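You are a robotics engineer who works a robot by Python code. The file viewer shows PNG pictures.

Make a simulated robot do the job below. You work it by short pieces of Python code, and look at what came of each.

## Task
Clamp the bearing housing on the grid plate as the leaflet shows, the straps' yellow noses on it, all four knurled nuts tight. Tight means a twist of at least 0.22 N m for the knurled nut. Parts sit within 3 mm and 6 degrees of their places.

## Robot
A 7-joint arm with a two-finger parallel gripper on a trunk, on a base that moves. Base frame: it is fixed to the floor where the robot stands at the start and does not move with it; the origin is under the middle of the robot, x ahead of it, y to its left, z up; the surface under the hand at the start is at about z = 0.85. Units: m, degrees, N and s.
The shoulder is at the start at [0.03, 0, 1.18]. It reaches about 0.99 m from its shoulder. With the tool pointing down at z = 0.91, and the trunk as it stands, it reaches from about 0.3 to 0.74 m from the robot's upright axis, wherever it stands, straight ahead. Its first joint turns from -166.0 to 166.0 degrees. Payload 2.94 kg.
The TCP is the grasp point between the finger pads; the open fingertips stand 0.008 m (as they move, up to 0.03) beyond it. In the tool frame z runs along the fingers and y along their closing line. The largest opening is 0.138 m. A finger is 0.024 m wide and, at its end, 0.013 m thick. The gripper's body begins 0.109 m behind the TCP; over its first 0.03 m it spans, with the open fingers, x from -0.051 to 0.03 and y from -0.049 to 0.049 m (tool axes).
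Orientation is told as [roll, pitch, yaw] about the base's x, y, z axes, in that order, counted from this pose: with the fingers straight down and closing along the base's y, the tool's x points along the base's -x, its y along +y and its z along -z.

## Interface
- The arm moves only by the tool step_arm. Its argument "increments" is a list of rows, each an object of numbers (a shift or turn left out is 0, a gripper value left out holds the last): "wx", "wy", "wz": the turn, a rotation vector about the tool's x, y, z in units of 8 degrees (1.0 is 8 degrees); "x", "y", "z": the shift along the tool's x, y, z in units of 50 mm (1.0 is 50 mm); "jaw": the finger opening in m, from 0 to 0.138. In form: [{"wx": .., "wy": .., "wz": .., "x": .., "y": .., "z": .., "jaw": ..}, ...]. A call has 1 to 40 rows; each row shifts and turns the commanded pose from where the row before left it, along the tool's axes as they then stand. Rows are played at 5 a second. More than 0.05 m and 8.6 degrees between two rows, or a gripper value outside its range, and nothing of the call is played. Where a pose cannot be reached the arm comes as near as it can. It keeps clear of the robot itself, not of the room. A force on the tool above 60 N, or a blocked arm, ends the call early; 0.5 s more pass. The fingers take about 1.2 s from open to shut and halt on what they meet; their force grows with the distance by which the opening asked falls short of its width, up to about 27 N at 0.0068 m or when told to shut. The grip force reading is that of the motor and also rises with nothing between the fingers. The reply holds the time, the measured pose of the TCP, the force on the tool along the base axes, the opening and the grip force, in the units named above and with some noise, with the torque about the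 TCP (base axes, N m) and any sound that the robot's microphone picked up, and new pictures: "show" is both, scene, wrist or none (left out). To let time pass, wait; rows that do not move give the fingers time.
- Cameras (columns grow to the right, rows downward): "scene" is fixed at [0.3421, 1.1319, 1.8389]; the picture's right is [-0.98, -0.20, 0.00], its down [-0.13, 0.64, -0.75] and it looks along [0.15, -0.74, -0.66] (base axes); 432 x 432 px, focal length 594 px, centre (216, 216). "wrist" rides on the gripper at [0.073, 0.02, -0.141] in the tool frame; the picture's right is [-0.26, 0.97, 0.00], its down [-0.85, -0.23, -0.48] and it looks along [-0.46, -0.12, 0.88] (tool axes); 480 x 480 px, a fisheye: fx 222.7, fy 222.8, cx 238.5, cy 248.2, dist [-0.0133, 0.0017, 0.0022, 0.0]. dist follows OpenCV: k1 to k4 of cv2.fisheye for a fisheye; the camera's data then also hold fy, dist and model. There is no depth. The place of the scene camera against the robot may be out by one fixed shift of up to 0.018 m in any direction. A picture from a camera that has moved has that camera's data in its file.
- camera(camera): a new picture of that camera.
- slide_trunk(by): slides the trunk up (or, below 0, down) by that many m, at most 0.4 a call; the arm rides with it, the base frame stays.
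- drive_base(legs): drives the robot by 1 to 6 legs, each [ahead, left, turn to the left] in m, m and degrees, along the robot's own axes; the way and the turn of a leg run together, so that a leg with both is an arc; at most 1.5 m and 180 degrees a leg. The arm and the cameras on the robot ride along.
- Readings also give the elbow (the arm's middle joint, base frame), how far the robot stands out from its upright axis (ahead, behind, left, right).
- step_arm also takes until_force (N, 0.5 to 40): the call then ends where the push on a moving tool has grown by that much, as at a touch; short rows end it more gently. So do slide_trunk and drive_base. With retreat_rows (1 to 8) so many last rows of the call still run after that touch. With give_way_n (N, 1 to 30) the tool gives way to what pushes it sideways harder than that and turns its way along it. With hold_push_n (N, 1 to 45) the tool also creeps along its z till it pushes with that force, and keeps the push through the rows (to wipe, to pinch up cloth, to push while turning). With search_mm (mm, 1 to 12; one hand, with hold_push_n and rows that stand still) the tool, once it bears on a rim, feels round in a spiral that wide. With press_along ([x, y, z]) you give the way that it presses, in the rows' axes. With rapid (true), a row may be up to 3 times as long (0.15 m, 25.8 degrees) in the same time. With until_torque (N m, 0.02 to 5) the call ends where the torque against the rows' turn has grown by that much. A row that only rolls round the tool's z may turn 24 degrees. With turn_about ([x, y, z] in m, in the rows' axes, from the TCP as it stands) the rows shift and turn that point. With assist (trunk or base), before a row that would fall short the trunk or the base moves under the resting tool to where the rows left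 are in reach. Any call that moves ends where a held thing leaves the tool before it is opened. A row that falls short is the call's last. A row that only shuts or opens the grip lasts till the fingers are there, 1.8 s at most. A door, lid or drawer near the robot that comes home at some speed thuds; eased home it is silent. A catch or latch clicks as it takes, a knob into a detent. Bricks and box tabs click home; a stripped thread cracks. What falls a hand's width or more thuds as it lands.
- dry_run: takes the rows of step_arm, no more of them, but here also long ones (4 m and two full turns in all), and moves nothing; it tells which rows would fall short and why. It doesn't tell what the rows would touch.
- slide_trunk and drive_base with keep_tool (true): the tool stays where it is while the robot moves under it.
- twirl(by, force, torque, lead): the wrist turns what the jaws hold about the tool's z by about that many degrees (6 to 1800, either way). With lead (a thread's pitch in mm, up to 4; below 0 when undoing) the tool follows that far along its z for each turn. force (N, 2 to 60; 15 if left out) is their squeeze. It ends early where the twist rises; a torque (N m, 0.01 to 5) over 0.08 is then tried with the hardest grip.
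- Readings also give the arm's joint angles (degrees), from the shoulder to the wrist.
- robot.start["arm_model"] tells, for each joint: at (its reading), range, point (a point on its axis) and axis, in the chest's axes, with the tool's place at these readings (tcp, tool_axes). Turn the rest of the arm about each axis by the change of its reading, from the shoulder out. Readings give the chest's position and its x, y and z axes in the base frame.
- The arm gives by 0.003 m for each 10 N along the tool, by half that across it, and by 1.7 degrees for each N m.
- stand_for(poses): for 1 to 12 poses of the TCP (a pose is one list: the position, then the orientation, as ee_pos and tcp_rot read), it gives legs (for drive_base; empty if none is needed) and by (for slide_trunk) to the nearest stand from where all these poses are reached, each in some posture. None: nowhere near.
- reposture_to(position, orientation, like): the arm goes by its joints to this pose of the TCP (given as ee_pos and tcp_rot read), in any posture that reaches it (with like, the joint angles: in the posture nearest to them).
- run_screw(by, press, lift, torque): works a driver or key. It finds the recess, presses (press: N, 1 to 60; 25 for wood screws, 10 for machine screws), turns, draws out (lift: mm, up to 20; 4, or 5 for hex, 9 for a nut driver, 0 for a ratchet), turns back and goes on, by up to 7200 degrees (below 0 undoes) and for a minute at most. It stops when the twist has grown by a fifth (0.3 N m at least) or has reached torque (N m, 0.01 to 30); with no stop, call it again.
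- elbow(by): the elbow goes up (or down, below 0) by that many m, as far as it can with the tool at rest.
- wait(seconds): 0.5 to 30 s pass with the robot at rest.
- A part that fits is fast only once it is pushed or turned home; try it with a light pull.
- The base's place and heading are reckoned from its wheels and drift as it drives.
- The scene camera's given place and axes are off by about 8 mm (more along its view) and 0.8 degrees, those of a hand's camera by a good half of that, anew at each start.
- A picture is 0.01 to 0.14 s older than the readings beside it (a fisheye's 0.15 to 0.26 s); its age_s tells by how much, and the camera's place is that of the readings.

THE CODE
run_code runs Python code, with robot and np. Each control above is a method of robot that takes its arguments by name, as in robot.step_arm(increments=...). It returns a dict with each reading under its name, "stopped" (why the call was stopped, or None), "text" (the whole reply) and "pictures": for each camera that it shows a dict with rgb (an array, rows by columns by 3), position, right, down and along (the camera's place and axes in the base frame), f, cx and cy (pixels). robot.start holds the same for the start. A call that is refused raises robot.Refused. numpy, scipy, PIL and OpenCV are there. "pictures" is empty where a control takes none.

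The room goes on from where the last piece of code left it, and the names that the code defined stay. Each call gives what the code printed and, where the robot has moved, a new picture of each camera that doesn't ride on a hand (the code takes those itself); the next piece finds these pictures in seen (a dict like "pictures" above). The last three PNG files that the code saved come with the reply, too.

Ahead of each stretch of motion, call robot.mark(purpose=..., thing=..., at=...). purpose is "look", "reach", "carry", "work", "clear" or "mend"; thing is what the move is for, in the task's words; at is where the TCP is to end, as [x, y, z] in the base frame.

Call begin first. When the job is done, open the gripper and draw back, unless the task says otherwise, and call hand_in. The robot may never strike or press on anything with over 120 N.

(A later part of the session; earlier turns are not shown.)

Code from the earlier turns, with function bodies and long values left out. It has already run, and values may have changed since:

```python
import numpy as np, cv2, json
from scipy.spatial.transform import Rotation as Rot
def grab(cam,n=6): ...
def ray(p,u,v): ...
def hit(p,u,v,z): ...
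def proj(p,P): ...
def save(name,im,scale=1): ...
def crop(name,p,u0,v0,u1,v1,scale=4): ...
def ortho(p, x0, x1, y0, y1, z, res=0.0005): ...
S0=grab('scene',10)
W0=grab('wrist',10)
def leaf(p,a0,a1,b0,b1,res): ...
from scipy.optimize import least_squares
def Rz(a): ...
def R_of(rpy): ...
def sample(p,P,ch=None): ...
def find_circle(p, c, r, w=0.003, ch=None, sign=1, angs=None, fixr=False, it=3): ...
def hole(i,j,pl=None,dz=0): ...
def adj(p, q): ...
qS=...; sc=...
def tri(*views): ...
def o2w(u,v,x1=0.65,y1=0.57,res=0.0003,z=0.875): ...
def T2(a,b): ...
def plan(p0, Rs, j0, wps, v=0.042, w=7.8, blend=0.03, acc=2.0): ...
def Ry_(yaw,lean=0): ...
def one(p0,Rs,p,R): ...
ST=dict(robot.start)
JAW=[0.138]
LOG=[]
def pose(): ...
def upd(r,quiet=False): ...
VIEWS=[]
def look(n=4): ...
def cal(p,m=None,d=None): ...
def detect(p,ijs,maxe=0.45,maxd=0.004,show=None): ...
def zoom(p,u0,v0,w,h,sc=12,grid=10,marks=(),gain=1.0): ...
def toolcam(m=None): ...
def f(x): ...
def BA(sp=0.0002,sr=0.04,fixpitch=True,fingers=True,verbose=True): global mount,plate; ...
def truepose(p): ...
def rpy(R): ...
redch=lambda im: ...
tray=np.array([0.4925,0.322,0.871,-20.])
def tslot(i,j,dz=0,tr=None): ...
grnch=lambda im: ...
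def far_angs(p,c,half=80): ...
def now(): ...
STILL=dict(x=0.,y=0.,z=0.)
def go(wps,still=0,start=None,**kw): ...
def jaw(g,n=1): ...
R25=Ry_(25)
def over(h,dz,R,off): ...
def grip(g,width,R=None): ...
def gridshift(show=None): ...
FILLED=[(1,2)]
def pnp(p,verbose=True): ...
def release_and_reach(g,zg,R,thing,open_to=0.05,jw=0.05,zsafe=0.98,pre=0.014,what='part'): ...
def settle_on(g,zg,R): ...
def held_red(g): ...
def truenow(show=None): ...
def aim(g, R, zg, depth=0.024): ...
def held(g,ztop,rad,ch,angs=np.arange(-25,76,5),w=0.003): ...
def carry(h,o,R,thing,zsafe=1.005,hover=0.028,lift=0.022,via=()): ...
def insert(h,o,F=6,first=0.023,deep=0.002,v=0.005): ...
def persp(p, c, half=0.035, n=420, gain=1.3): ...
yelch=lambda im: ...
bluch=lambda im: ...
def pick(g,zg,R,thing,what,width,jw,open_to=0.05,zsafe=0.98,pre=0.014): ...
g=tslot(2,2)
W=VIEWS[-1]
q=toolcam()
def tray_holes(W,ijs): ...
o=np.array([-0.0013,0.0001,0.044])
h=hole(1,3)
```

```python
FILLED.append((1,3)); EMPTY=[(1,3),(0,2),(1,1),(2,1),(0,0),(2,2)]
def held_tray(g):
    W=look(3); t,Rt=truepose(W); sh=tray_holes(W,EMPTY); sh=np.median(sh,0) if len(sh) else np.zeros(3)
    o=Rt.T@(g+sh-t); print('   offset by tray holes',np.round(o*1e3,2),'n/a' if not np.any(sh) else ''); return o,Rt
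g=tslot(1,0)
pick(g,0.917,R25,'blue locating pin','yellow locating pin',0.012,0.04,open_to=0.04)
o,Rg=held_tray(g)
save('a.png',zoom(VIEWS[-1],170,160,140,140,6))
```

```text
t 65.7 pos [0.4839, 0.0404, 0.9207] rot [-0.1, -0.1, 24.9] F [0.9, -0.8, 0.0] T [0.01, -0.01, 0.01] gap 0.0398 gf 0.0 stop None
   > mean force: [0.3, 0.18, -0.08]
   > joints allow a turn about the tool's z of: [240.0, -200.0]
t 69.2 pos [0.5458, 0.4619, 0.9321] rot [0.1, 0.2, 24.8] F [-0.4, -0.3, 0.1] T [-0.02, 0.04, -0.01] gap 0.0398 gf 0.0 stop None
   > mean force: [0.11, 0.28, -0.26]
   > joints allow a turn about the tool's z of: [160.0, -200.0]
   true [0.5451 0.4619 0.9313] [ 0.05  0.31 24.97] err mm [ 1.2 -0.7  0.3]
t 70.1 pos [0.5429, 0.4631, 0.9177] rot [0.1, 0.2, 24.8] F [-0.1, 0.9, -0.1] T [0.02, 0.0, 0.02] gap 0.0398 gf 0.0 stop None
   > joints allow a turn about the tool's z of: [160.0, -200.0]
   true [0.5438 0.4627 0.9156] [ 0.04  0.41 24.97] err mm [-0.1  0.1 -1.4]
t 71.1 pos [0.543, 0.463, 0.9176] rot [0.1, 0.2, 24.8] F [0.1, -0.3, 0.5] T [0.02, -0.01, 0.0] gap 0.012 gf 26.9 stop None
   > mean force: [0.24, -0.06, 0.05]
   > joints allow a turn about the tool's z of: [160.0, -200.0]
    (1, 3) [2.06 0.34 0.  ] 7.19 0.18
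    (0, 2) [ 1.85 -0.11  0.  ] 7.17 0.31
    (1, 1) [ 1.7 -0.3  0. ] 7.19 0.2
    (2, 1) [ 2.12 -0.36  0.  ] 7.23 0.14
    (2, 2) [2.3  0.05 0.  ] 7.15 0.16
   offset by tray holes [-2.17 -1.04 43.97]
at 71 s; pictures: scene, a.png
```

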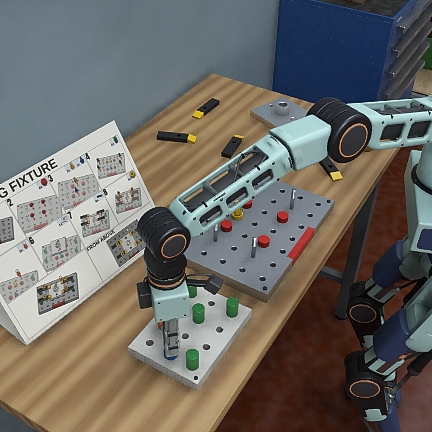

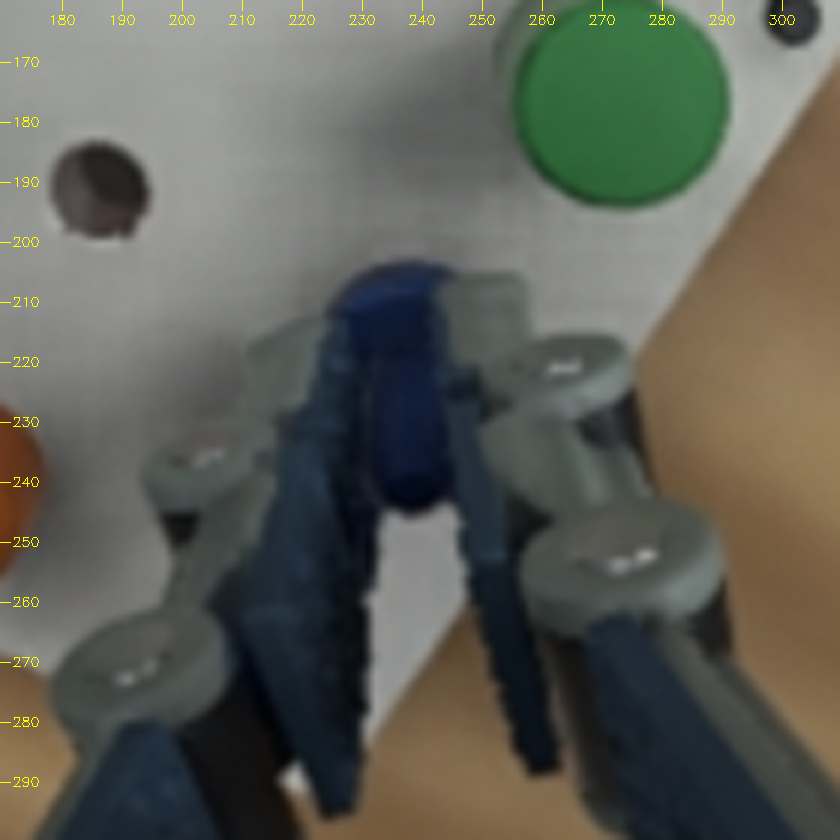

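```python
o=np.array([-0.0019,0.0,0.044]); EMPTY.append((1,0))
h=hole(3,3); carry(h,o,R25,'blue locating pin',zsafe=1.012)
rel=insert(h,o); save('a.png',VIEWS[-1]['rgb'],2)
```

```text
t 75.0 pos [0.3905, 0.0748, 0.9479] rot [-0.2, -0.1, 25.0] F [-1.1, 0.0, -1.0] T [-0.01, 0.01, 0.03] gap 0.012 gf 26.9 stop None
   > mean force: [-0.2, -0.05, -1.63]
   > joints allow a turn about the tool's z of: [240.0, -220.0]
   true [0.39   0.0748 0.9473] [-0.28  0.07 25.02] err mm [-1.2  0.1  1.1]
   pnp n 16 mm [ 1.01  0.34 -1.53] deg [ 0.08 -0.01 -0.06] rms px 0.11
   hover rel [-0.2  0.3 27.5]
t 77.4 pos [0.3923, 0.0761, 0.9208] rot [-0.2, 0.0, 25.0] F [-0.2, -0.4, 0.8] T [0.01, -0.02, 0.01] gap 0.012 gf 26.3 stop stopped in row 8: the force on the tool changed by as much as was asked; the commanded pose now lies on the row's line, as far along as the tool got
   > joints allow a turn about the tool's z of: [240.0, -220.0]
   > stopped in row 8: the force on the tool changed by as much as was asked; the commanded pose now lies on the row's line, as far along as the tool got
   true [0.3917 0.0737 0.9208] [-0.23 -0.06 25.02] err mm [ 0.6 -1.1  4.5]
   pnp n 16 mm [-0.58  0.53 -1.18] deg [ 0.03  0.08 -0.05] rms px 0.13
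rel [-0.  -0.5  1.3]
at 77 s; pictures: scene, a.png
```

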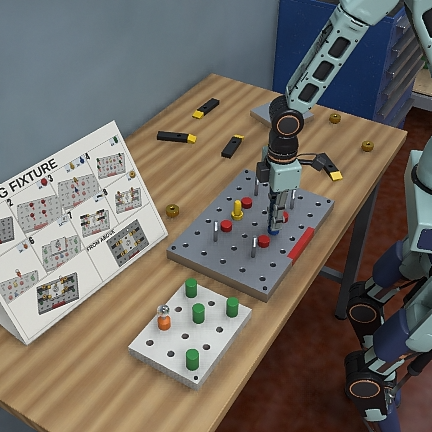

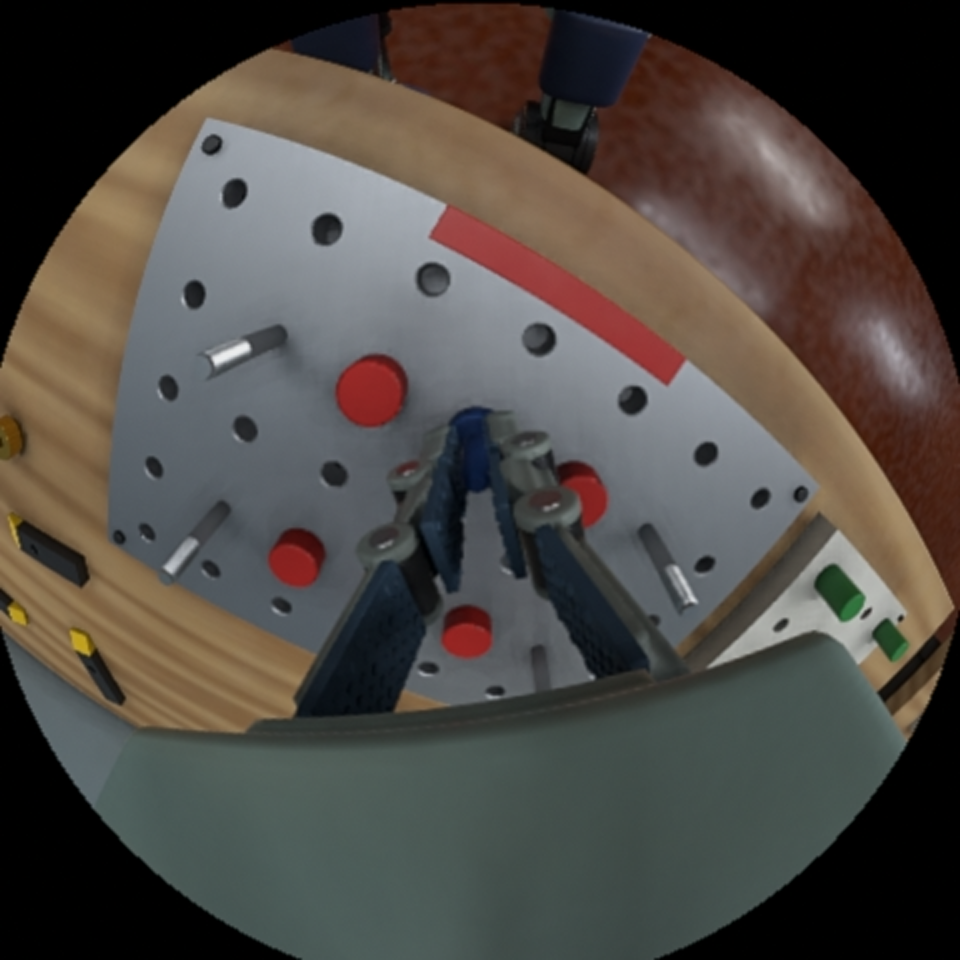

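```python
FILLED.append((3,3))
def green(src,dst,what,open_to):
    g=tslot(*src)
    pick(g,0.914,R25,'green heel support',what,0.024,0.048,open_to=open_to)
    om,Rg=held_tray(g); o,_=held(g,0.035,0.012,grnch); EMPTY.append(src)
    o=np.array([0.5*(o[0]+om[0]),0,o[2]])
    a=zoom(VIEWS[-1],170,160,140,140,4)
    if ST['finger_gap']<0.02 or abs(o[0])>0.005: save('a.png',a); raise RuntimeError('grip')
    h=hole(*dst); carry(h,o,R25,'green heel support',zsafe=1.01)
    rel=insert(h,o); save('a.png',a); save('b.png',VIEWS[-1]['rgb'],1.5); FILLED.append(dst); return rel
rel=green((2,3),(1,6),'blue locating pin',0.04)
```

```text
t 78.1 pos [0.3922, 0.0761, 0.9207] rot [-0.2, 0.0, 25.0] F [0.2, -0.6, -0.1] T [-0.01, 0.02, 0.02] gap 0.04 gf 0.1 stop None
   > mean force: [0.13, -0.07, -0.1]
   > joints allow a turn about the tool's z of: [240.0, -220.0]
t 80.8 pos [0.4434, 0.341, 0.9282] rot [0.1, 0.1, 24.8] F [-0.2, 0.6, 0.0] T [0.06, -0.03, 0.01] gap 0.0482 gf 0.1 stop None
   > mean force: [0.42, -0.19, -0.76]
   > joints allow a turn about the tool's z of: [200.0, -230.0]
   true [0.4432 0.3404 0.9275] [ 0.11 -0.07 24.88] err mm [-2.4  1.7 -0.5]
t 81.7 pos [0.4472, 0.3381, 0.915] rot [0.1, 0.2, 24.8] F [-0.8, 0.3, 0.2] T [-0.01, 0.0, 0.03] gap 0.0482 gf 0.1 stop None
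   > joints allow a turn about the tool's z of: [200.0, -230.0]
   true [0.4479 0.3386 0.9155] [ 0.13  0.03 24.96] err mm [ 2.3 -0.1  1.5]
t 82.7 pos [0.447, 0.3381, 0.9149] rot [0.1, 0.1, 24.8] F [-0.7, -0.6, 0.8] T [0.0, 0.01, 0.0] gap 0.0253 gf 26.2 stop None
   > mean force: [0.28, 0.39, 0.12]
   > joints allow a turn about the tool's z of: [200.0, -230.0]
    (2, 1) [1.86 0.73 0.  ] 7.1 0.32
   offset by tray holes [-0.05  0.83 44.04] 
   seen offset [-5.000e-02  2.000e-02  4.404e+01] 0.29 model [ 1.95  0.95 44.04]
t 86.6 pos [0.4394, -0.0991, 0.9441] rot [0.1, 0.1, 24.8] F [-0.6, 0.6, -0.4] T [0.0, 0.01, -0.01] gap 0.0249 gf 26.7 stop None
   > mean force: [0.17, -0.32, -1.77]
   > joints allow a turn about the tool's z of: [260.0, -190.0]
   true [ 0.438  -0.0984  0.9443] [ 0.1   0.08 25.03] err mm [ 2.4  1.3 -2. ]
   pnp n 13 mm [-0.15 -1.34 -1.23] deg [-0.   -0.14 -0.14] rms px 0.17
   hover rel [ 2.2  0.  24.8]
t 89.0 pos [0.4342, -0.0995, 0.9198] rot [0.4, -0.4, 24.9] F [1.5, 3.9, 0.2] T [0.09, -0.05, 0.02] gap 0.0252 gf 26.5 stop stopped in row 8: the force on the tool changed by as much as was asked; the commanded pose now lies on the row's line, as far along as the tool got
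   > joints allow a turn about the tool's z of: [270.0, -190.0]
   > stopped in row 8: the force on the tool changed by as much as was asked; the commanded pose now lies on the row's line, as far along as the tool got
   true [ 0.4349 -0.0993  0.9185] [ 0.46 -0.43 25.  ] err mm [-0.7  0.4  2.2]
   pnp n 12 mm [-0.35 -1.12 -0.26] deg [-0.21 -0.16 -0.09] rms px 0.1
rel [-0.8 -0.4 -0. ]
at 89 s; pictures: scene, a.png, b.png
```

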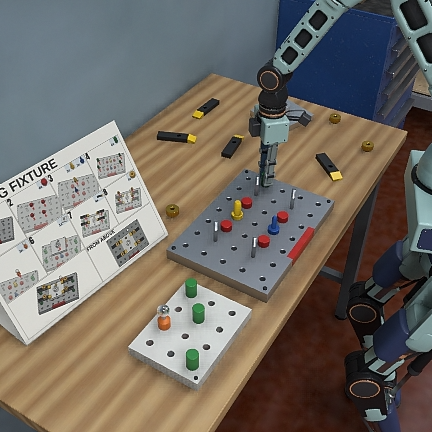

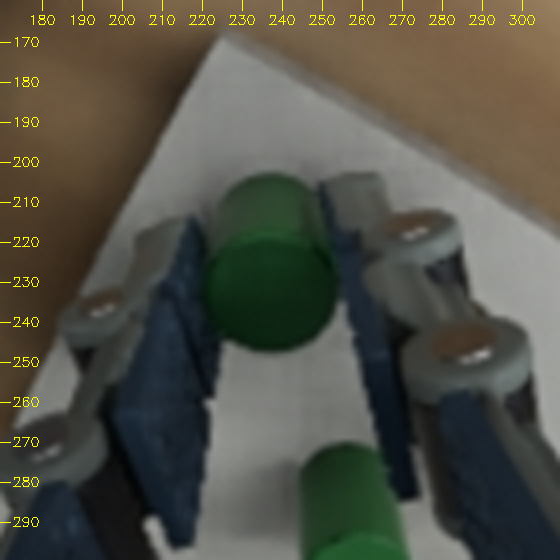

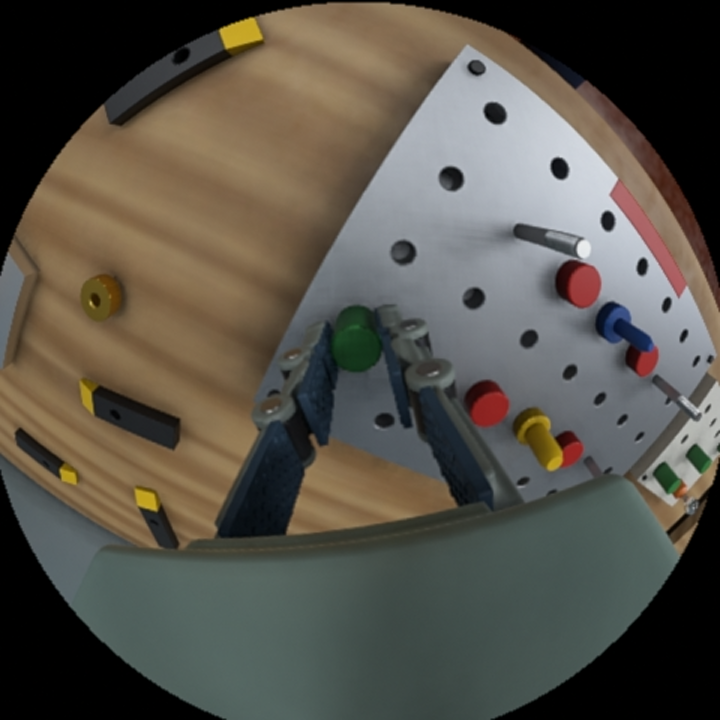

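```python
def pick(g,zg,R,thing,what,width,jw,open_to=0.05,zsafe=0.98,pre=0.014):
    a=aim(g,R,zg)
    release_and_reach(a,zg,R,thing,what=what,jw=jw,open_to=open_to,zsafe=zsafe,pre=pre)
    t,Rt=now(); b=a.copy(); b[:2]=t[:2]+0.6*(a[:2]-t[:2]); go([(b,Rt,None)],v=0.012,still=1)
    jaw(max(0,width-0.013),2)
def insert(h,o,F=6,first=0.023,deep=0.002,v=0.005,gain=0.7):
    W,t,Rt=truenow(); rel=t+Rt@o-h; print('   hover rel',np.round(rel*1e3,1))
    tgt=lambda dz:h+[(1-gain)*rel[0],(1-gain)*rel[1],dz]-Rt@o
    first=min(first,rel[2]-0.002)
    r=go([(tgt(first),Rt,None),(tgt(-deep),Rt,None)],start=(t,Rt),v=v,until_force=F,blend=0.002)
    W,t,Rt=truenow(); rel=t+Rt@o-h; print('rel',np.round(rel*1e3,1)); return rel
rel=green((0,3),(3,6),'green heel support',0.048)
```

```text
t 90.6 pos [0.4342, -0.0996, 0.9197] rot [0.4, -0.4, 24.9] F [-0.3, -0.1, 0.4] T [0.03, 0.0, -0.01] gap 0.048 gf 0.1 stop None
   > mean force: [0.1, 0.25, 0.05]
   > joints allow a turn about the tool's z of: [270.0, -190.0]
t 94.2 pos [0.538, 0.3049, 0.9237] rot [-0.4, 0.4, 25.4] F [0.6, 0.4, 0.1] T [0.0, 0.02, 0.0] gap 0.048 gf 0.1 stop None
   > mean force: [0.42, 0.17, 0.02]
   > joints allow a turn about the tool's z of: [200.0, -210.0]
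   true [0.536  0.3052 0.9251] [-0.47  0.37 25.25] err mm [-3.6  0.7 -2.9]
t 95.1 pos [0.5411, 0.3032, 0.9146] rot [-0.4, 0.4, 25.4] F [0.6, -0.7, 0.2] T [0.03, 0.02, -0.01] gap 0.048 gf 0.0 stop None
   > joints allow a turn about the tool's z of: [200.0, -210.0]
   true [0.5399 0.3022 0.9126] [-0.52  0.38 25.3 ] err mm [ 1.8 -2.6 -1.4]
t 96.0 pos [0.5414, 0.3047, 0.9146] rot [-0.4, 0.4, 25.4] F [-0.1, -0.2, 0.4] T [0.05, -0.01, 0.04] gap 0.0252 gf 26.8 stop None
   > mean force: [-0.31, -0.01, 0.15]
   > joints allow a turn about the tool's z of: [200.0, -210.0]
    (1, 3) [ 1.13 -0.36  0.  ] 7.33 0.18
    (1, 1) [ 1.08 -0.42  0.  ] 7.18 0.28
    (2, 1) [ 1.09 -0.55  0.  ] 7.14 0.2
    (2, 2) [ 1.21 -0.39  0.  ] 7.21 0.25
    (1, 0) [ 0.9  -0.62  0.  ] 6.94 0.17
    (2, 3) [ 1.26 -0.19  0.  ] 7.29 0.17
   offset by tray holes [-0.71  0.54 41.49] 
   seen offset [-0.69 -0.62 41.5 ] 0.29 model [ 0.12  1.38 41.49]
t 99.9 pos [0.3384, -0.0662, 0.944] rot [-0.3, 0.0, 24.7] F [0.9, -0.7, -1.3] T [0.02, 0.02, -0.01] gap 0.0252 gf 26.5 stop None
   > mean force: [0.33, -0.14, -1.96]
   > joints allow a turn about the tool's z of: [270.0, -200.0]
   true [ 0.3366 -0.0665  0.9444] [-0.36  0.11 24.84] err mm [-4.4 -0.7  0.7]
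   few holes 5
   hover rel [-4.4 -1.  28.7]
t 102.1 pos [0.3422, -0.0638, 0.9171] rot [-0.3, 0.0, 24.7] F [0.6, -0.2, 1.0] T [0.03, 0.0, -0.01] gap 0.025 gf 26.7 stop stopped in row 8: the force on the tool changed by as much as was asked; the commanded pose now lies on the row's line, as far along as the tool got
   > joints allow a turn about the tool's z of: [270.0, -200.0]
   > stopped in row 8: the force on the tool changed by as much as was asked; the commanded pose now lies on the row's line, as far along as the tool got
   true [ 0.3418 -0.0646  0.9171] [-0.31  0.04 24.77] err mm [2.1 1.2 3.3]
   pnp n 7 mm [-0.02 -0.72 -0.7 ] deg [-0.07 -0.06 -0.03] rms px 0.05
rel [0.9 0.2 0.6]
at 102 s; pictures: scene, a.png, b.png
```

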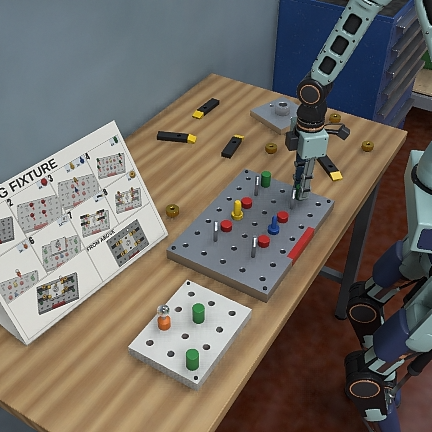

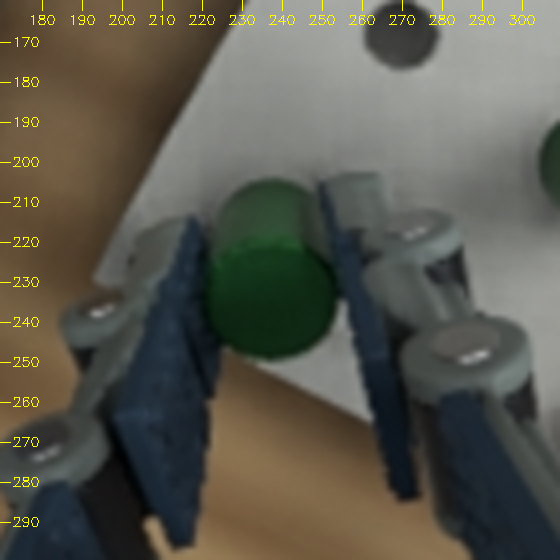

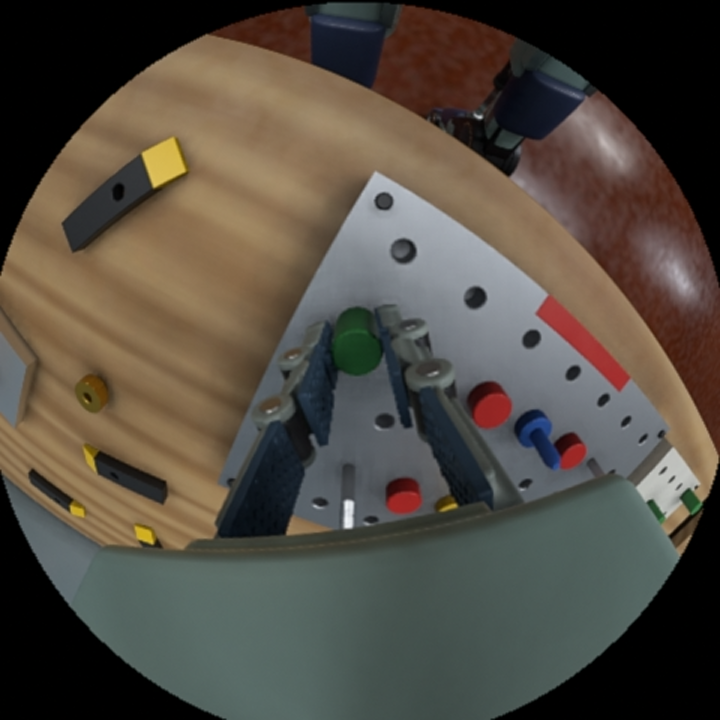

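```python
CMD_R=[Ry_(25)]
def mixR(A,B,f): return A@Rot.from_rotvec(f*Rot.from_matrix(A.T@B).as_rotvec()).as_matrix()
def go(wps,still=0,start=None,**kw):
    pk={k:kw.pop(k) for k in('v','w','blend','acc') if k in kw}
    p,Rm=now() if start is None else start
    far=np.degrees(Rot.from_matrix(CMD_R[0].T@Rm).magnitude())>1.5
    R=Rm if far else mixR(CMD_R[0],Rm,0.3)
    same=lambda X:X is None or np.degrees(Rot.from_matrix(X.T@Rm).magnitude())<0.02
    turn=not all(same(x[1]) for x in wps)
    wps=[(x[0],R if same(x[1]) else x[1],JAW[0] if x[2] is None else x[2])+tuple(x[3:]) for x in wps]
    rows=plan(p,R,JAW[0],wps,**pk)+[dict(STILL)]*still
    for a in range(0,len(rows),40):
        r=upd(robot.step_arm(increments=rows[a:a+40],**kw))
        if r['stopped']: break
    JAW[0]=wps[-1][2]
    if turn or far: CMD_R[0]=wps[-1][1]
    t,Rt=now(); print('   true',np.round(t,4),np.round(rpy(Rt),2),'err mm',np.round((t-np.array(wps[-1][0]))*1e3,1))
    return r
_upd=upd
def upd(r,quiet=False):
    for k,v in r.items():
        if k!='pictures': ST[k]=v
    LOG.append({k:v for k,v in r.items() if k!='pictures'})
    if not quiet:
        print('t',r.get('clock'),'pos',r.get('ee_pos'),'rot',r.get('tcp_rot'),'F',r.get('mean force',r.get('wrist_force')),'T',r.get('torque'),'gap',r.get('finger_gap'),'gf',r.get('gripper_force'),'STOP '+r['stopped'][:70] if r.get('stopped') else '')
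        known=('clock','ee_pos','tcp_rot','wrist_force','torque','finger_gap','gripper_force','joint angles','elbow','trunk travel','robot x','stands out','chest','mean force','joints allow','stopped in row')
        for l in r['text'].split('\n'):
            if not l.startswith(known): print('   >',l)
    return r
rel=green((1,2),(1,0),'green heel support',0.048)
if abs(rel[2])<0.003: rel=green((2,0),(3,0),'green heel support',0.048)
```

```text
t 103.0 pos [0.3418, -0.0659, 0.9171] rot [-0.3, 0.0, 24.7] F [-0.13, 0.17, -0.03] T [0.0, -0.01, -0.01] gap 0.0483 gf 0.1 
t 106.7 pos [0.5099, 0.3691, 0.9272] rot [-0.1, -0.2, 24.7] F [-0.28, 0.1, -0.2] T [0.01, 0.0, 0.04] gap 0.0483 gf 0.1 
   true [0.5094 0.3701 0.9272] [ 1.000e-02 -1.500e-01  2.477e+01] err mm [-0.3  1.5 -0.8]
t 107.6 pos [0.5101, 0.3671, 0.9132] rot [-0.1, -0.2, 24.7] F [-0.3, 0.0, 0.1] T [0.01, 0.01, 0.0] gap 0.0483 gf 0.0 
   true [0.511 0.368 0.913] [ 1.000e-02 -1.300e-01  2.476e+01] err mm [ 1.4 -1.2 -1. ]
t 108.6 pos [0.51, 0.3673, 0.9132] rot [-0.1, -0.2, 24.7] F [-0.31, 0.29, 0.25] T [0.01, 0.0, 0.01] gap 0.0254 gf 26.7 
    (1, 3) [1.48 0.23 0.  ] 7.19 0.2
    (2, 1) [ 1.47 -0.34  0.  ] 7.1 0.15
    (2, 2) [1.39 0.06 0.  ] 7.23 0.12
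    (1, 0) [ 1.13 -0.49  0.  ] 7.0 0.15
    (2, 3) [ 1.63 -0.02  0.  ] 7.34 0.22
    (0, 3) [ 1.18 -0.1   0.  ] 7.14 0.25
   offset by tray holes [-0.36  0.31 41.48] 
   seen offset [-0.4  -0.53 41.48] 0.35 model [ 0.91  0.96 41.48]
t 111.4 pos [0.5365, 0.182, 0.9425] rot [-0.1, -0.2, 24.7] F [0.48, -0.18, -2.04] T [-0.03, 0.02, 0.03] gap 0.0251 gf 27.1 
   true [0.5368 0.1815 0.9422] [-1.000e-02 -1.600e-01  2.478e+01] err mm [-1.1 -0.6 -1.5]
   pnp n 14 mm [-1.13 -0.22  0.56] deg [-0.11 -0.08  0.05] rms px 0.07
   hover rel [-2.  -0.9 27. ]
t 113.2 pos [0.5374, 0.1837, 0.9176] rot [-0.1, -0.2, 24.7] F [-0.3, 0.0, 3.5] T [-0.07, 0.04, -0.02] gap 0.0254 gf 26.8 
   true [0.5382 0.1831 0.9171] [-0.12 -0.22 24.77] err mm [1.2 1.2 3.4]
   pnp n 11 mm [-0.47 -0.51  0.75] deg [-0.08  0.04  0.07] rms px 0.09
rel [0.1 0.4 2.2]
t 114.4 pos [0.5374, 0.1837, 0.9176] rot [-0.1, -0.2, 24.7] F [0.18, 0.1, -0.14] T [0.01, 0.01, 0.01] gap 0.0481 gf 0.0 
t 117.3 pos [0.4969, 0.4813, 0.9273] rot [0.1, 0.0, 25.2] F [-0.03, 0.16, -0.4] T [-0.05, -0.02, -0.02] gap 0.0481 gf 0.1 
   true [0.4978 0.4804 0.9267] [ 0.07  0.08 25.27] err mm [ 0.8  0.7 -1.3]
t 118.4 pos [0.497, 0.4787, 0.9139] rot [0.1, 0.0, 25.2] F [1.0, -0.1, 0.9] T [0.01, 0.02, -0.01] gap 0.0481 gf 0.1 
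   true [0.4982 0.4802 0.9136] [1.600e-01 1.000e-02 2.516e+01] err mm [ 1.   0.2 -0.4]
t 119.3 pos [0.4969, 0.4787, 0.914] rot [0.1, 0.0, 25.2] F [0.09, 0.06, -0.02] T [0.01, -0.01, 0.0] gap 0.0253 gf 27.1 
    (1, 3) [2.72 1.27 0.  ] 7.22 0.24
    (0, 2) [2.77 1.12 0.  ] 7.05 0.21
    (1, 1) [2.94 1.03 0.  ] 7.17 0.28
    (2, 1) [2.81 1.17 0.  ] 7.16 0.24
    (2, 2) [2.86 1.38 0.  ] 7.24 0.23
    (2, 3) [2.95 1.69 0.  ] 7.19 0.24
    (0, 3) [2.68 1.28 0.  ] 7.04 0.21
    (1, 2) [2.73 1.03 0.  ] 7.19 0.24
   offset by tray holes [-1.66 -0.11 42.13] 
   seen offset [-1.830e+00  4.000e-02  4.213e+01] 0.19 model [ 1.380e+00 -3.000e-02  4.213e+01]
t 122.4 pos [0.4411, 0.2153, 0.9453] rot [0.1, 0.0, 25.2] F [0.14, -0.39, -2.08] T [0.01, 0.0, 0.0] gap 0.0247 gf 27.3 
   true [0.4424 0.2153 0.9439] [ 0.04  0.17 25.26] err mm [-0.3 -0.4 -0.5]
   pnp n 12 mm [-0.9  -0.06 -0.13] deg [ 0.03 -0.03  0.  ] rms px 0.09
   hover rel [-1.3 -0.5 27.4]
t 124.8 pos [0.442, 0.2168, 0.9175] rot [0.2, -0.2, 25.3] F [-1.0, 0.4, -0.9] T [0.01, -0.02, 0.01] gap 0.0247 gf 26.7 STOP stopped in row 8: the force on the tool changed by as much as was aske
   true [0.4426 0.2156 0.9167] [ 0.17 -0.13 25.18] err mm [0.3 0.  2.3]
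   pnp n 8 mm [-0.49 -0.6   0.23] deg [ 0.12 -0.04  0.08] rms px 0.11
rel [-0.4 -0.5  0.6]
at 125 s; pictures: scene, a.png, b.png
```

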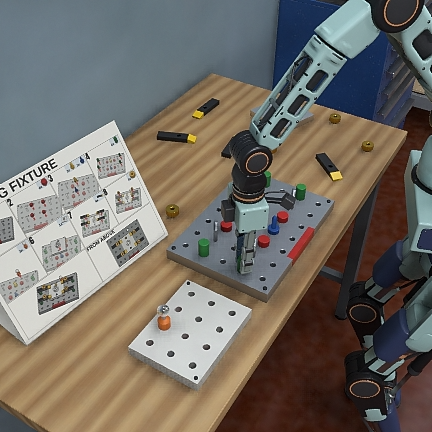

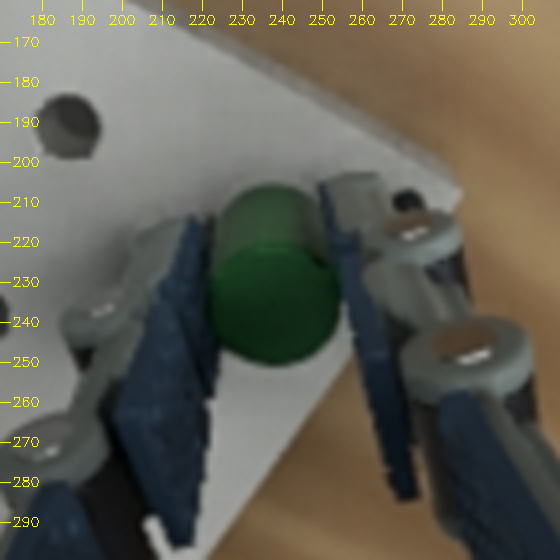

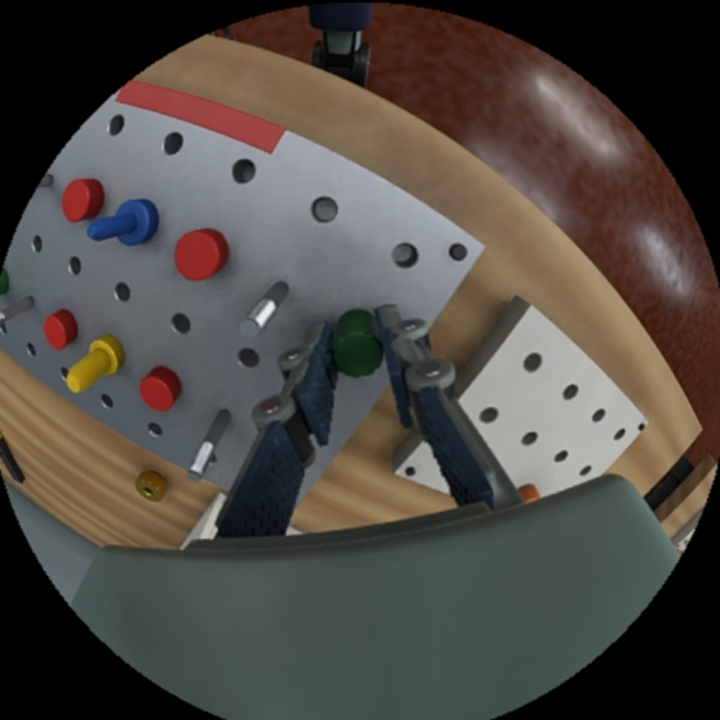

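```python
tray[:2]+=[0.001,0.0003]
orch=lambda im:im[...,0]-im[...,2]
g=tslot(0,1)
pick(g,0.907,R25,'orange tooling ball','green heel support',0.024,0.05,open_to=0.048,zsafe=0.985)
o,Rg=held_tray(g)
save('a.png',zoom(VIEWS[-1],170,160,140,140,6))
```

```text
t 125.3 pos [0.4424, 0.2161, 0.9166] rot [0.2, -0.2, 25.3] F [0.25, -0.22, -0.27] T [0.0, 0.03, -0.02] gap 0.0479 gf 0.0 
t 128.0 pos [0.5741, 0.3965, 0.9213] rot [-0.2, 0.3, 25.2] F [-0.15, 0.01, -0.36] T [-0.01, 0.02, 0.0] gap 0.0499 gf 0.2 
   true [0.5745 0.3959 0.9225] [-0.18  0.17 25.22] err mm [-0.3 -2.9  1.5]
t 128.9 pos [0.5747, 0.3991, 0.9047] rot [-0.2, 0.3, 25.2] F [0.4, 0.2, -0.1] T [-0.01, 0.0, 0.02] gap 0.0499 gf 0.1 
   true [0.5737 0.3988 0.9057] [-0.17  0.3  25.23] err mm [-0.9  1.2 -1.3]
t 129.9 pos [0.5747, 0.3992, 0.9049] rot [-0.1, 0.2, 24.6] F [0.02, 0.26, 0.36] T [-0.05, 0.0, -0.03] gap 0.0263 gf 26.8 
    (1, 3) [-0.31 -0.27  0.  ] 7.2 0.21
    (0, 2) [-0.5  -0.11  0.  ] 7.17 0.23
    (1, 1) [-0.65 -0.22  0.  ] 7.19 0.13
    (2, 1) [-0.39 -0.4   0.  ] 7.12 0.18
    (2, 2) [-0.22 -0.28  0.  ] 7.19 0.14
    (1, 0) [-0.68 -0.45  0.  ] 7.18 0.18
    (2, 3) [-0.29 -0.24  0.  ] 7.12 0.15
    (0, 3) [-0.34 -0.2   0.  ] 7.13 0.18
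    (1, 2) [-0.48 -0.28  0.  ] 7.23 0.19
    (2, 0) [-0.67 -0.33  0.  ] 7.19 0.18
   offset by tray holes [-0.46 -0.58 34.66]
at 130 s; pictures: scene, a.png
```

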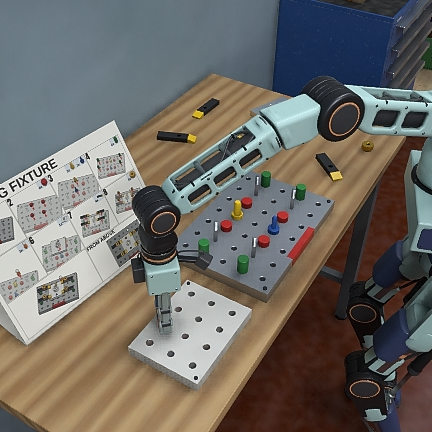

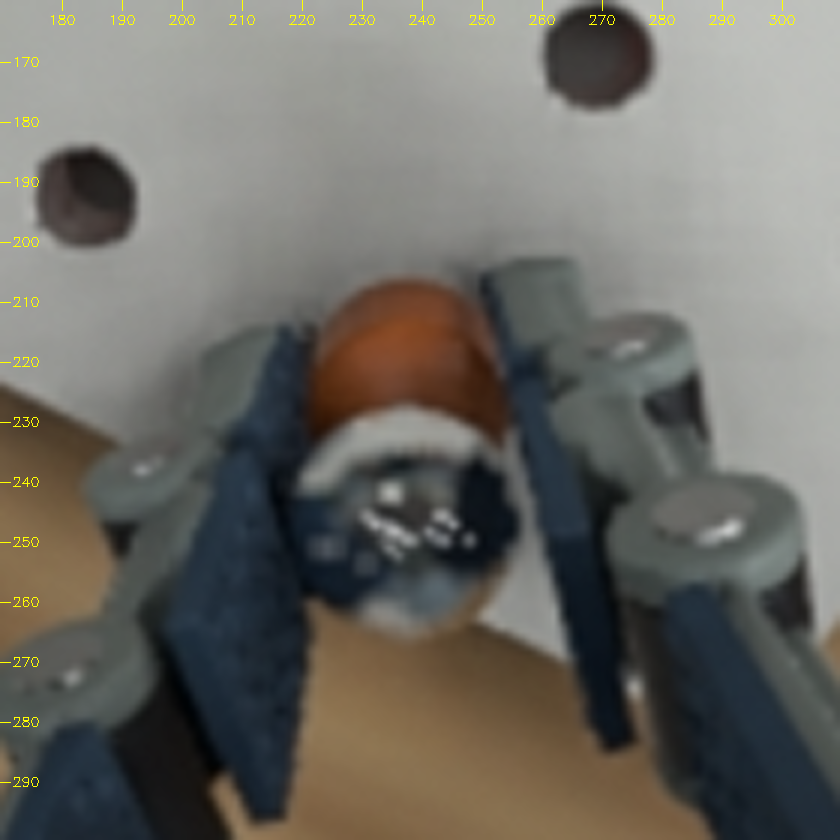

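```python
o=np.array([-0.0005,0,o[2]])
h=hole(0,4); carry(h,o,R25,'orange tooling ball',zsafe=1.005)
rel=insert(h,o); save('a.png',VIEWS[-1]['rgb'],2)
```

```text
t 133.9 pos [0.5182, -0.0217, 0.9392] rot [-0.1, -0.1, 25.3] F [-0.18, 0.06, -2.16] T [0.04, -0.01, 0.01] gap 0.0263 gf 26.9 
   true [ 0.5177 -0.0225  0.9368] [-1.20e-01  1.00e-02  2.53e+01] err mm [ 1.3  0.5 -0.1]
   pnp n 14 mm [-0.48 -0.23 -0.12] deg [-0.07 -0.15 -0.04] rms px 0.1
   hover rel [ 0.9  0.2 27.8]
t 136.5 pos [0.5159, -0.0229, 0.9104] rot [-0.1, -0.1, 25.3] F [0.0, -0.1, 0.3] T [-0.02, 0.01, -0.01] gap 0.0263 gf 27.0 STOP stopped in row 8: the force on the tool changed by as much as was aske
   true [ 0.5179 -0.0224  0.909 ] [-0.08 -0.08 25.23] err mm [1.3 0.5 2.1]
   pnp n 12 mm [-1.27 -0.84  0.14] deg [-0.1  -0.06  0.  ] rms px 0.1
rel [ 0.3 -0.3  0.3]
at 136 s; pictures: scene, a.png
```

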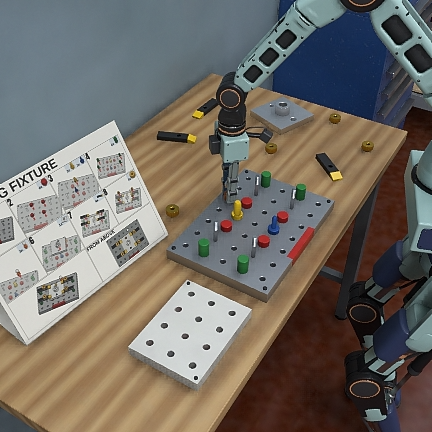

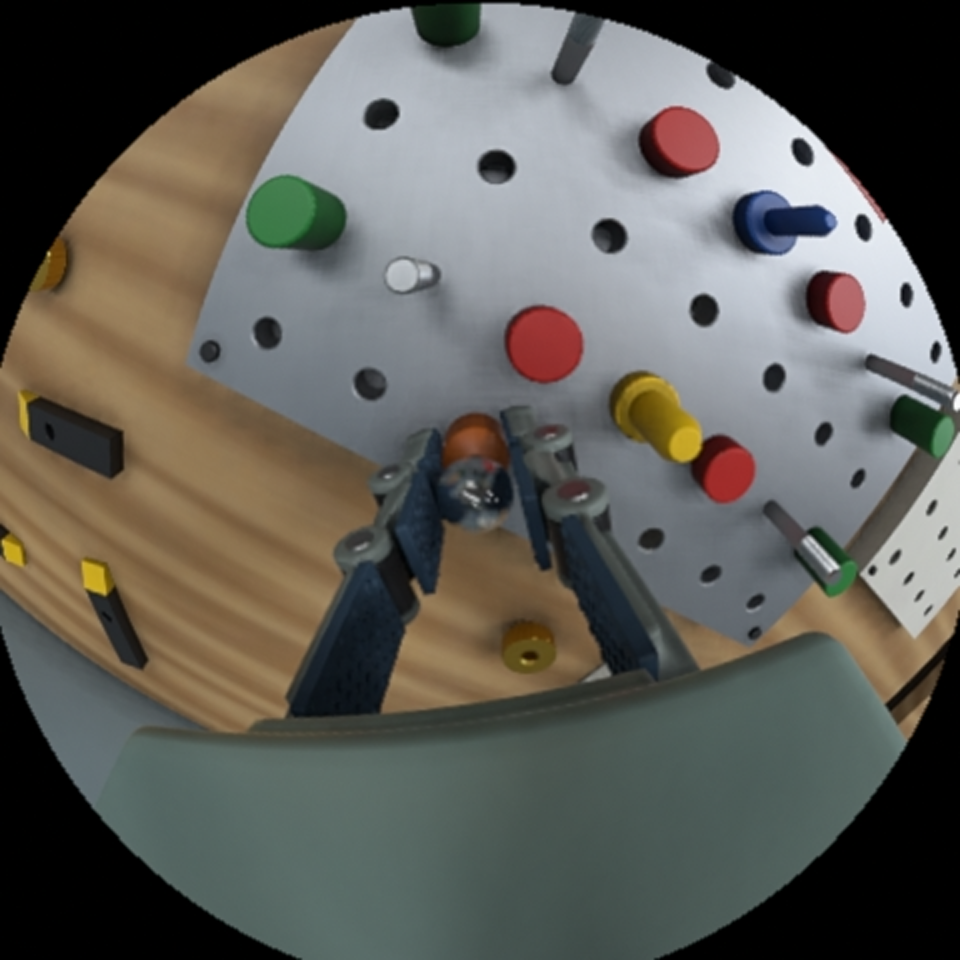

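```python
FILLED.append((0,4))
f=lambda q:np.r_[np.concatenate([proj(adj(S0,q),hole(*ij))-uv for ij,uv in sc.items()]),q[:3]/0.015*.15,q[3:]/0.014*.15]
s=least_squares(f,qS,x_scale=1e-3,loss='soft_l1',f_scale=.3); qS=s.x; S=adj(S0,qS); W0c=cal(W0); print(qS)
save('a.png',np.hstack([zoom(S0,245,90,75,50,10),zoom(W0,25,178,60,50+20,10)[:500]]))
save('b.png',np.hstack([ortho(S,0.30,0.56,-0.62,-0.36,0.870,0.0004),ortho(W0c,0.30,0.56,-0.62,-0.36,0.870,0.0004)]))
```

```text
[-0.00826596 -0.00474949 -0.01762208 -0.00730186  0.01043957 -0.00306776]
at 136 s; pictures: a.png, b.png
```

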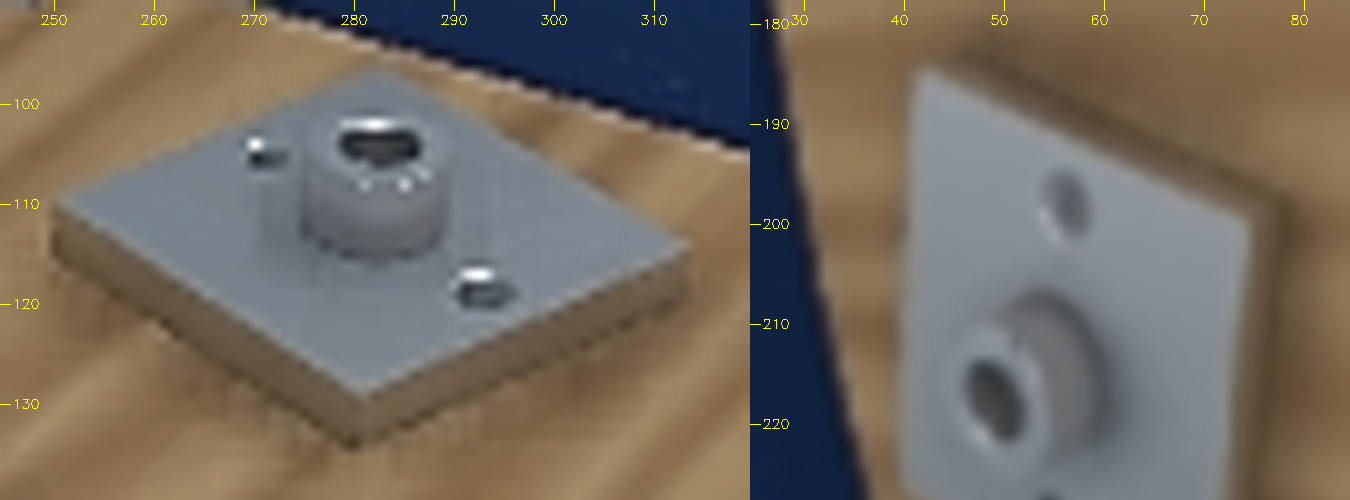

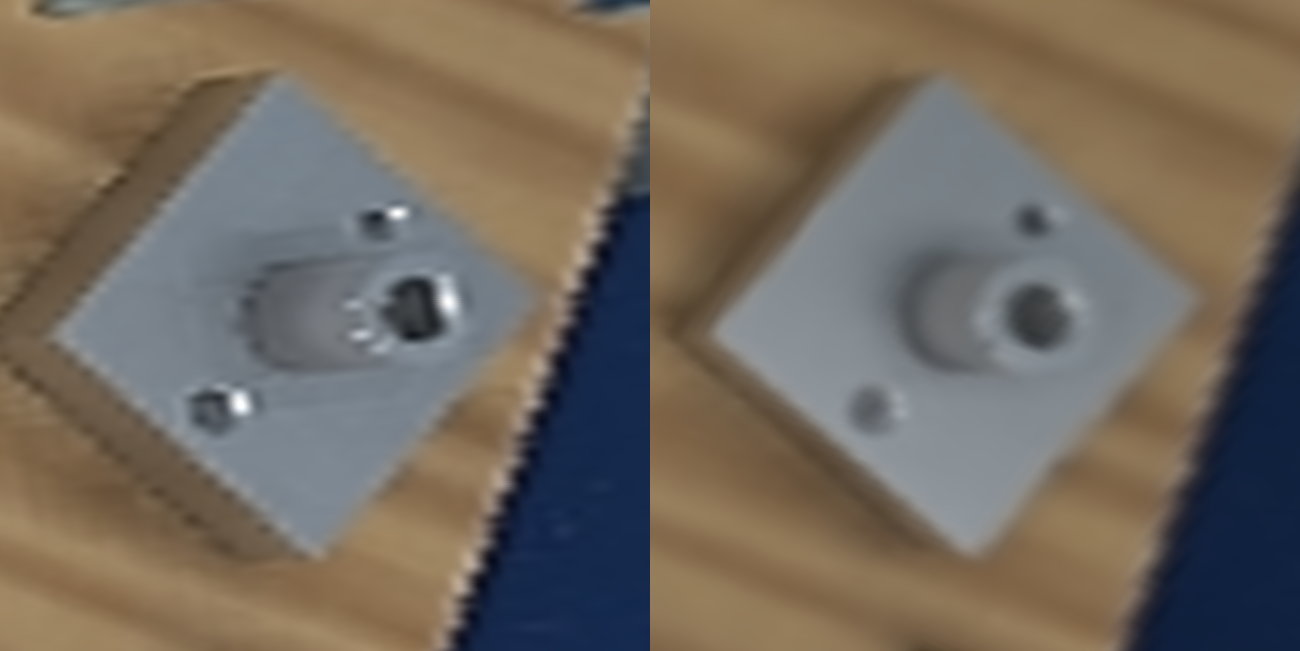

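```python
hc=np.array([0.434,-0.480,0.849]); RH=Ry_(75)
t,Rt=now()
print(robot.dry_run(increments=[one(t,Rt,[hc[0],hc[1],0.98],RH),one(np.array([hc[0],hc[1],0.98]),RH,[hc[0],hc[1],0.90],RH),one(np.array([hc[0],hc[1],0.90]),RH,[hc[0],hc[1],1.015],RH),one(np.array([hc[0],hc[1],1.015]),RH,[0.44,0.058,1.015],Ry_(-84.5))])['text'][:200])
robot.mark(purpose='clear',thing='orange tooling ball',at=[0.517,-0.023,0.985])
jaw(0.05)
robot.mark(purpose='reach',thing='bearing housing',at=[0.434,-0.48,0.902])
t,Rt=now()
go([([t[0],t[1],0.99],None,None),([hc[0],hc[1],0.99],RH,0.08),([hc[0],hc[1],0.955],RH,0.08,0.7)],blend=0.02,still=3)
W=look(); save('a.png',W['rgb'],2); save('b.png',ortho(cal(W),0.31,0.56,-0.605,-0.355,0.869,0.00025)); print(LOG[-1]['text'])
```

```text
every row is in reach
t 137.0 pos [0.5159, -0.0229, 0.9104] rot [-0.1, -0.1, 25.3] F [-0.02, -0.27, 0.54] T [0.0, -0.03, 0.0] gap 0.05 gf 0.1 
t 140.9 pos [0.4339, -0.4811, 0.9566] rot [-0.3, 0.0, 74.9] F [0.12, -0.57, -0.21] T [-0.01, 0.0, -0.05] gap 0.08 gf 0.2 
   true [ 0.434  -0.4807  0.9553] [-2.100e-01  4.000e-02  7.488e+01] err mm [-0.  -0.7  0.3]
clock: 140.9
ee_pos: [0.4339, -0.4811, 0.9566]
tcp_rot: [-0.3, 0.0, 74.9]
wrist_force: [0.3, -1.1, 0.0]
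mean force: [0.12, -0.57, -0.21]
torque: [-0.01, 0.0, -0.05]
finger_gap: 0.08
gripper_force: 0.2
joint angles: [54.8, 52.9, 8.8, 67.1, -8.0, 60.4, -120.4]
elbow: [0.2094, -0.2484, 1.3701]
joints allow a turn about the tool's z of: [320.0, -70.0]
trunk travel left (down, up): [-0.4, 0.054]
robot x, y, heading: [-0.0001, 0.001, 0.0]
stands out: [0.497, 0.283, 0.283, 0.57]
chest position: [-0.0006, 0.0005, 1.1801]
chest axes: [[1.0, 0.0, 0.0], [0.0, 1.0, 0.0], [0.0, 0.0, 1.0]]
at 141 s; pictures: scene, a.png, b.png
```

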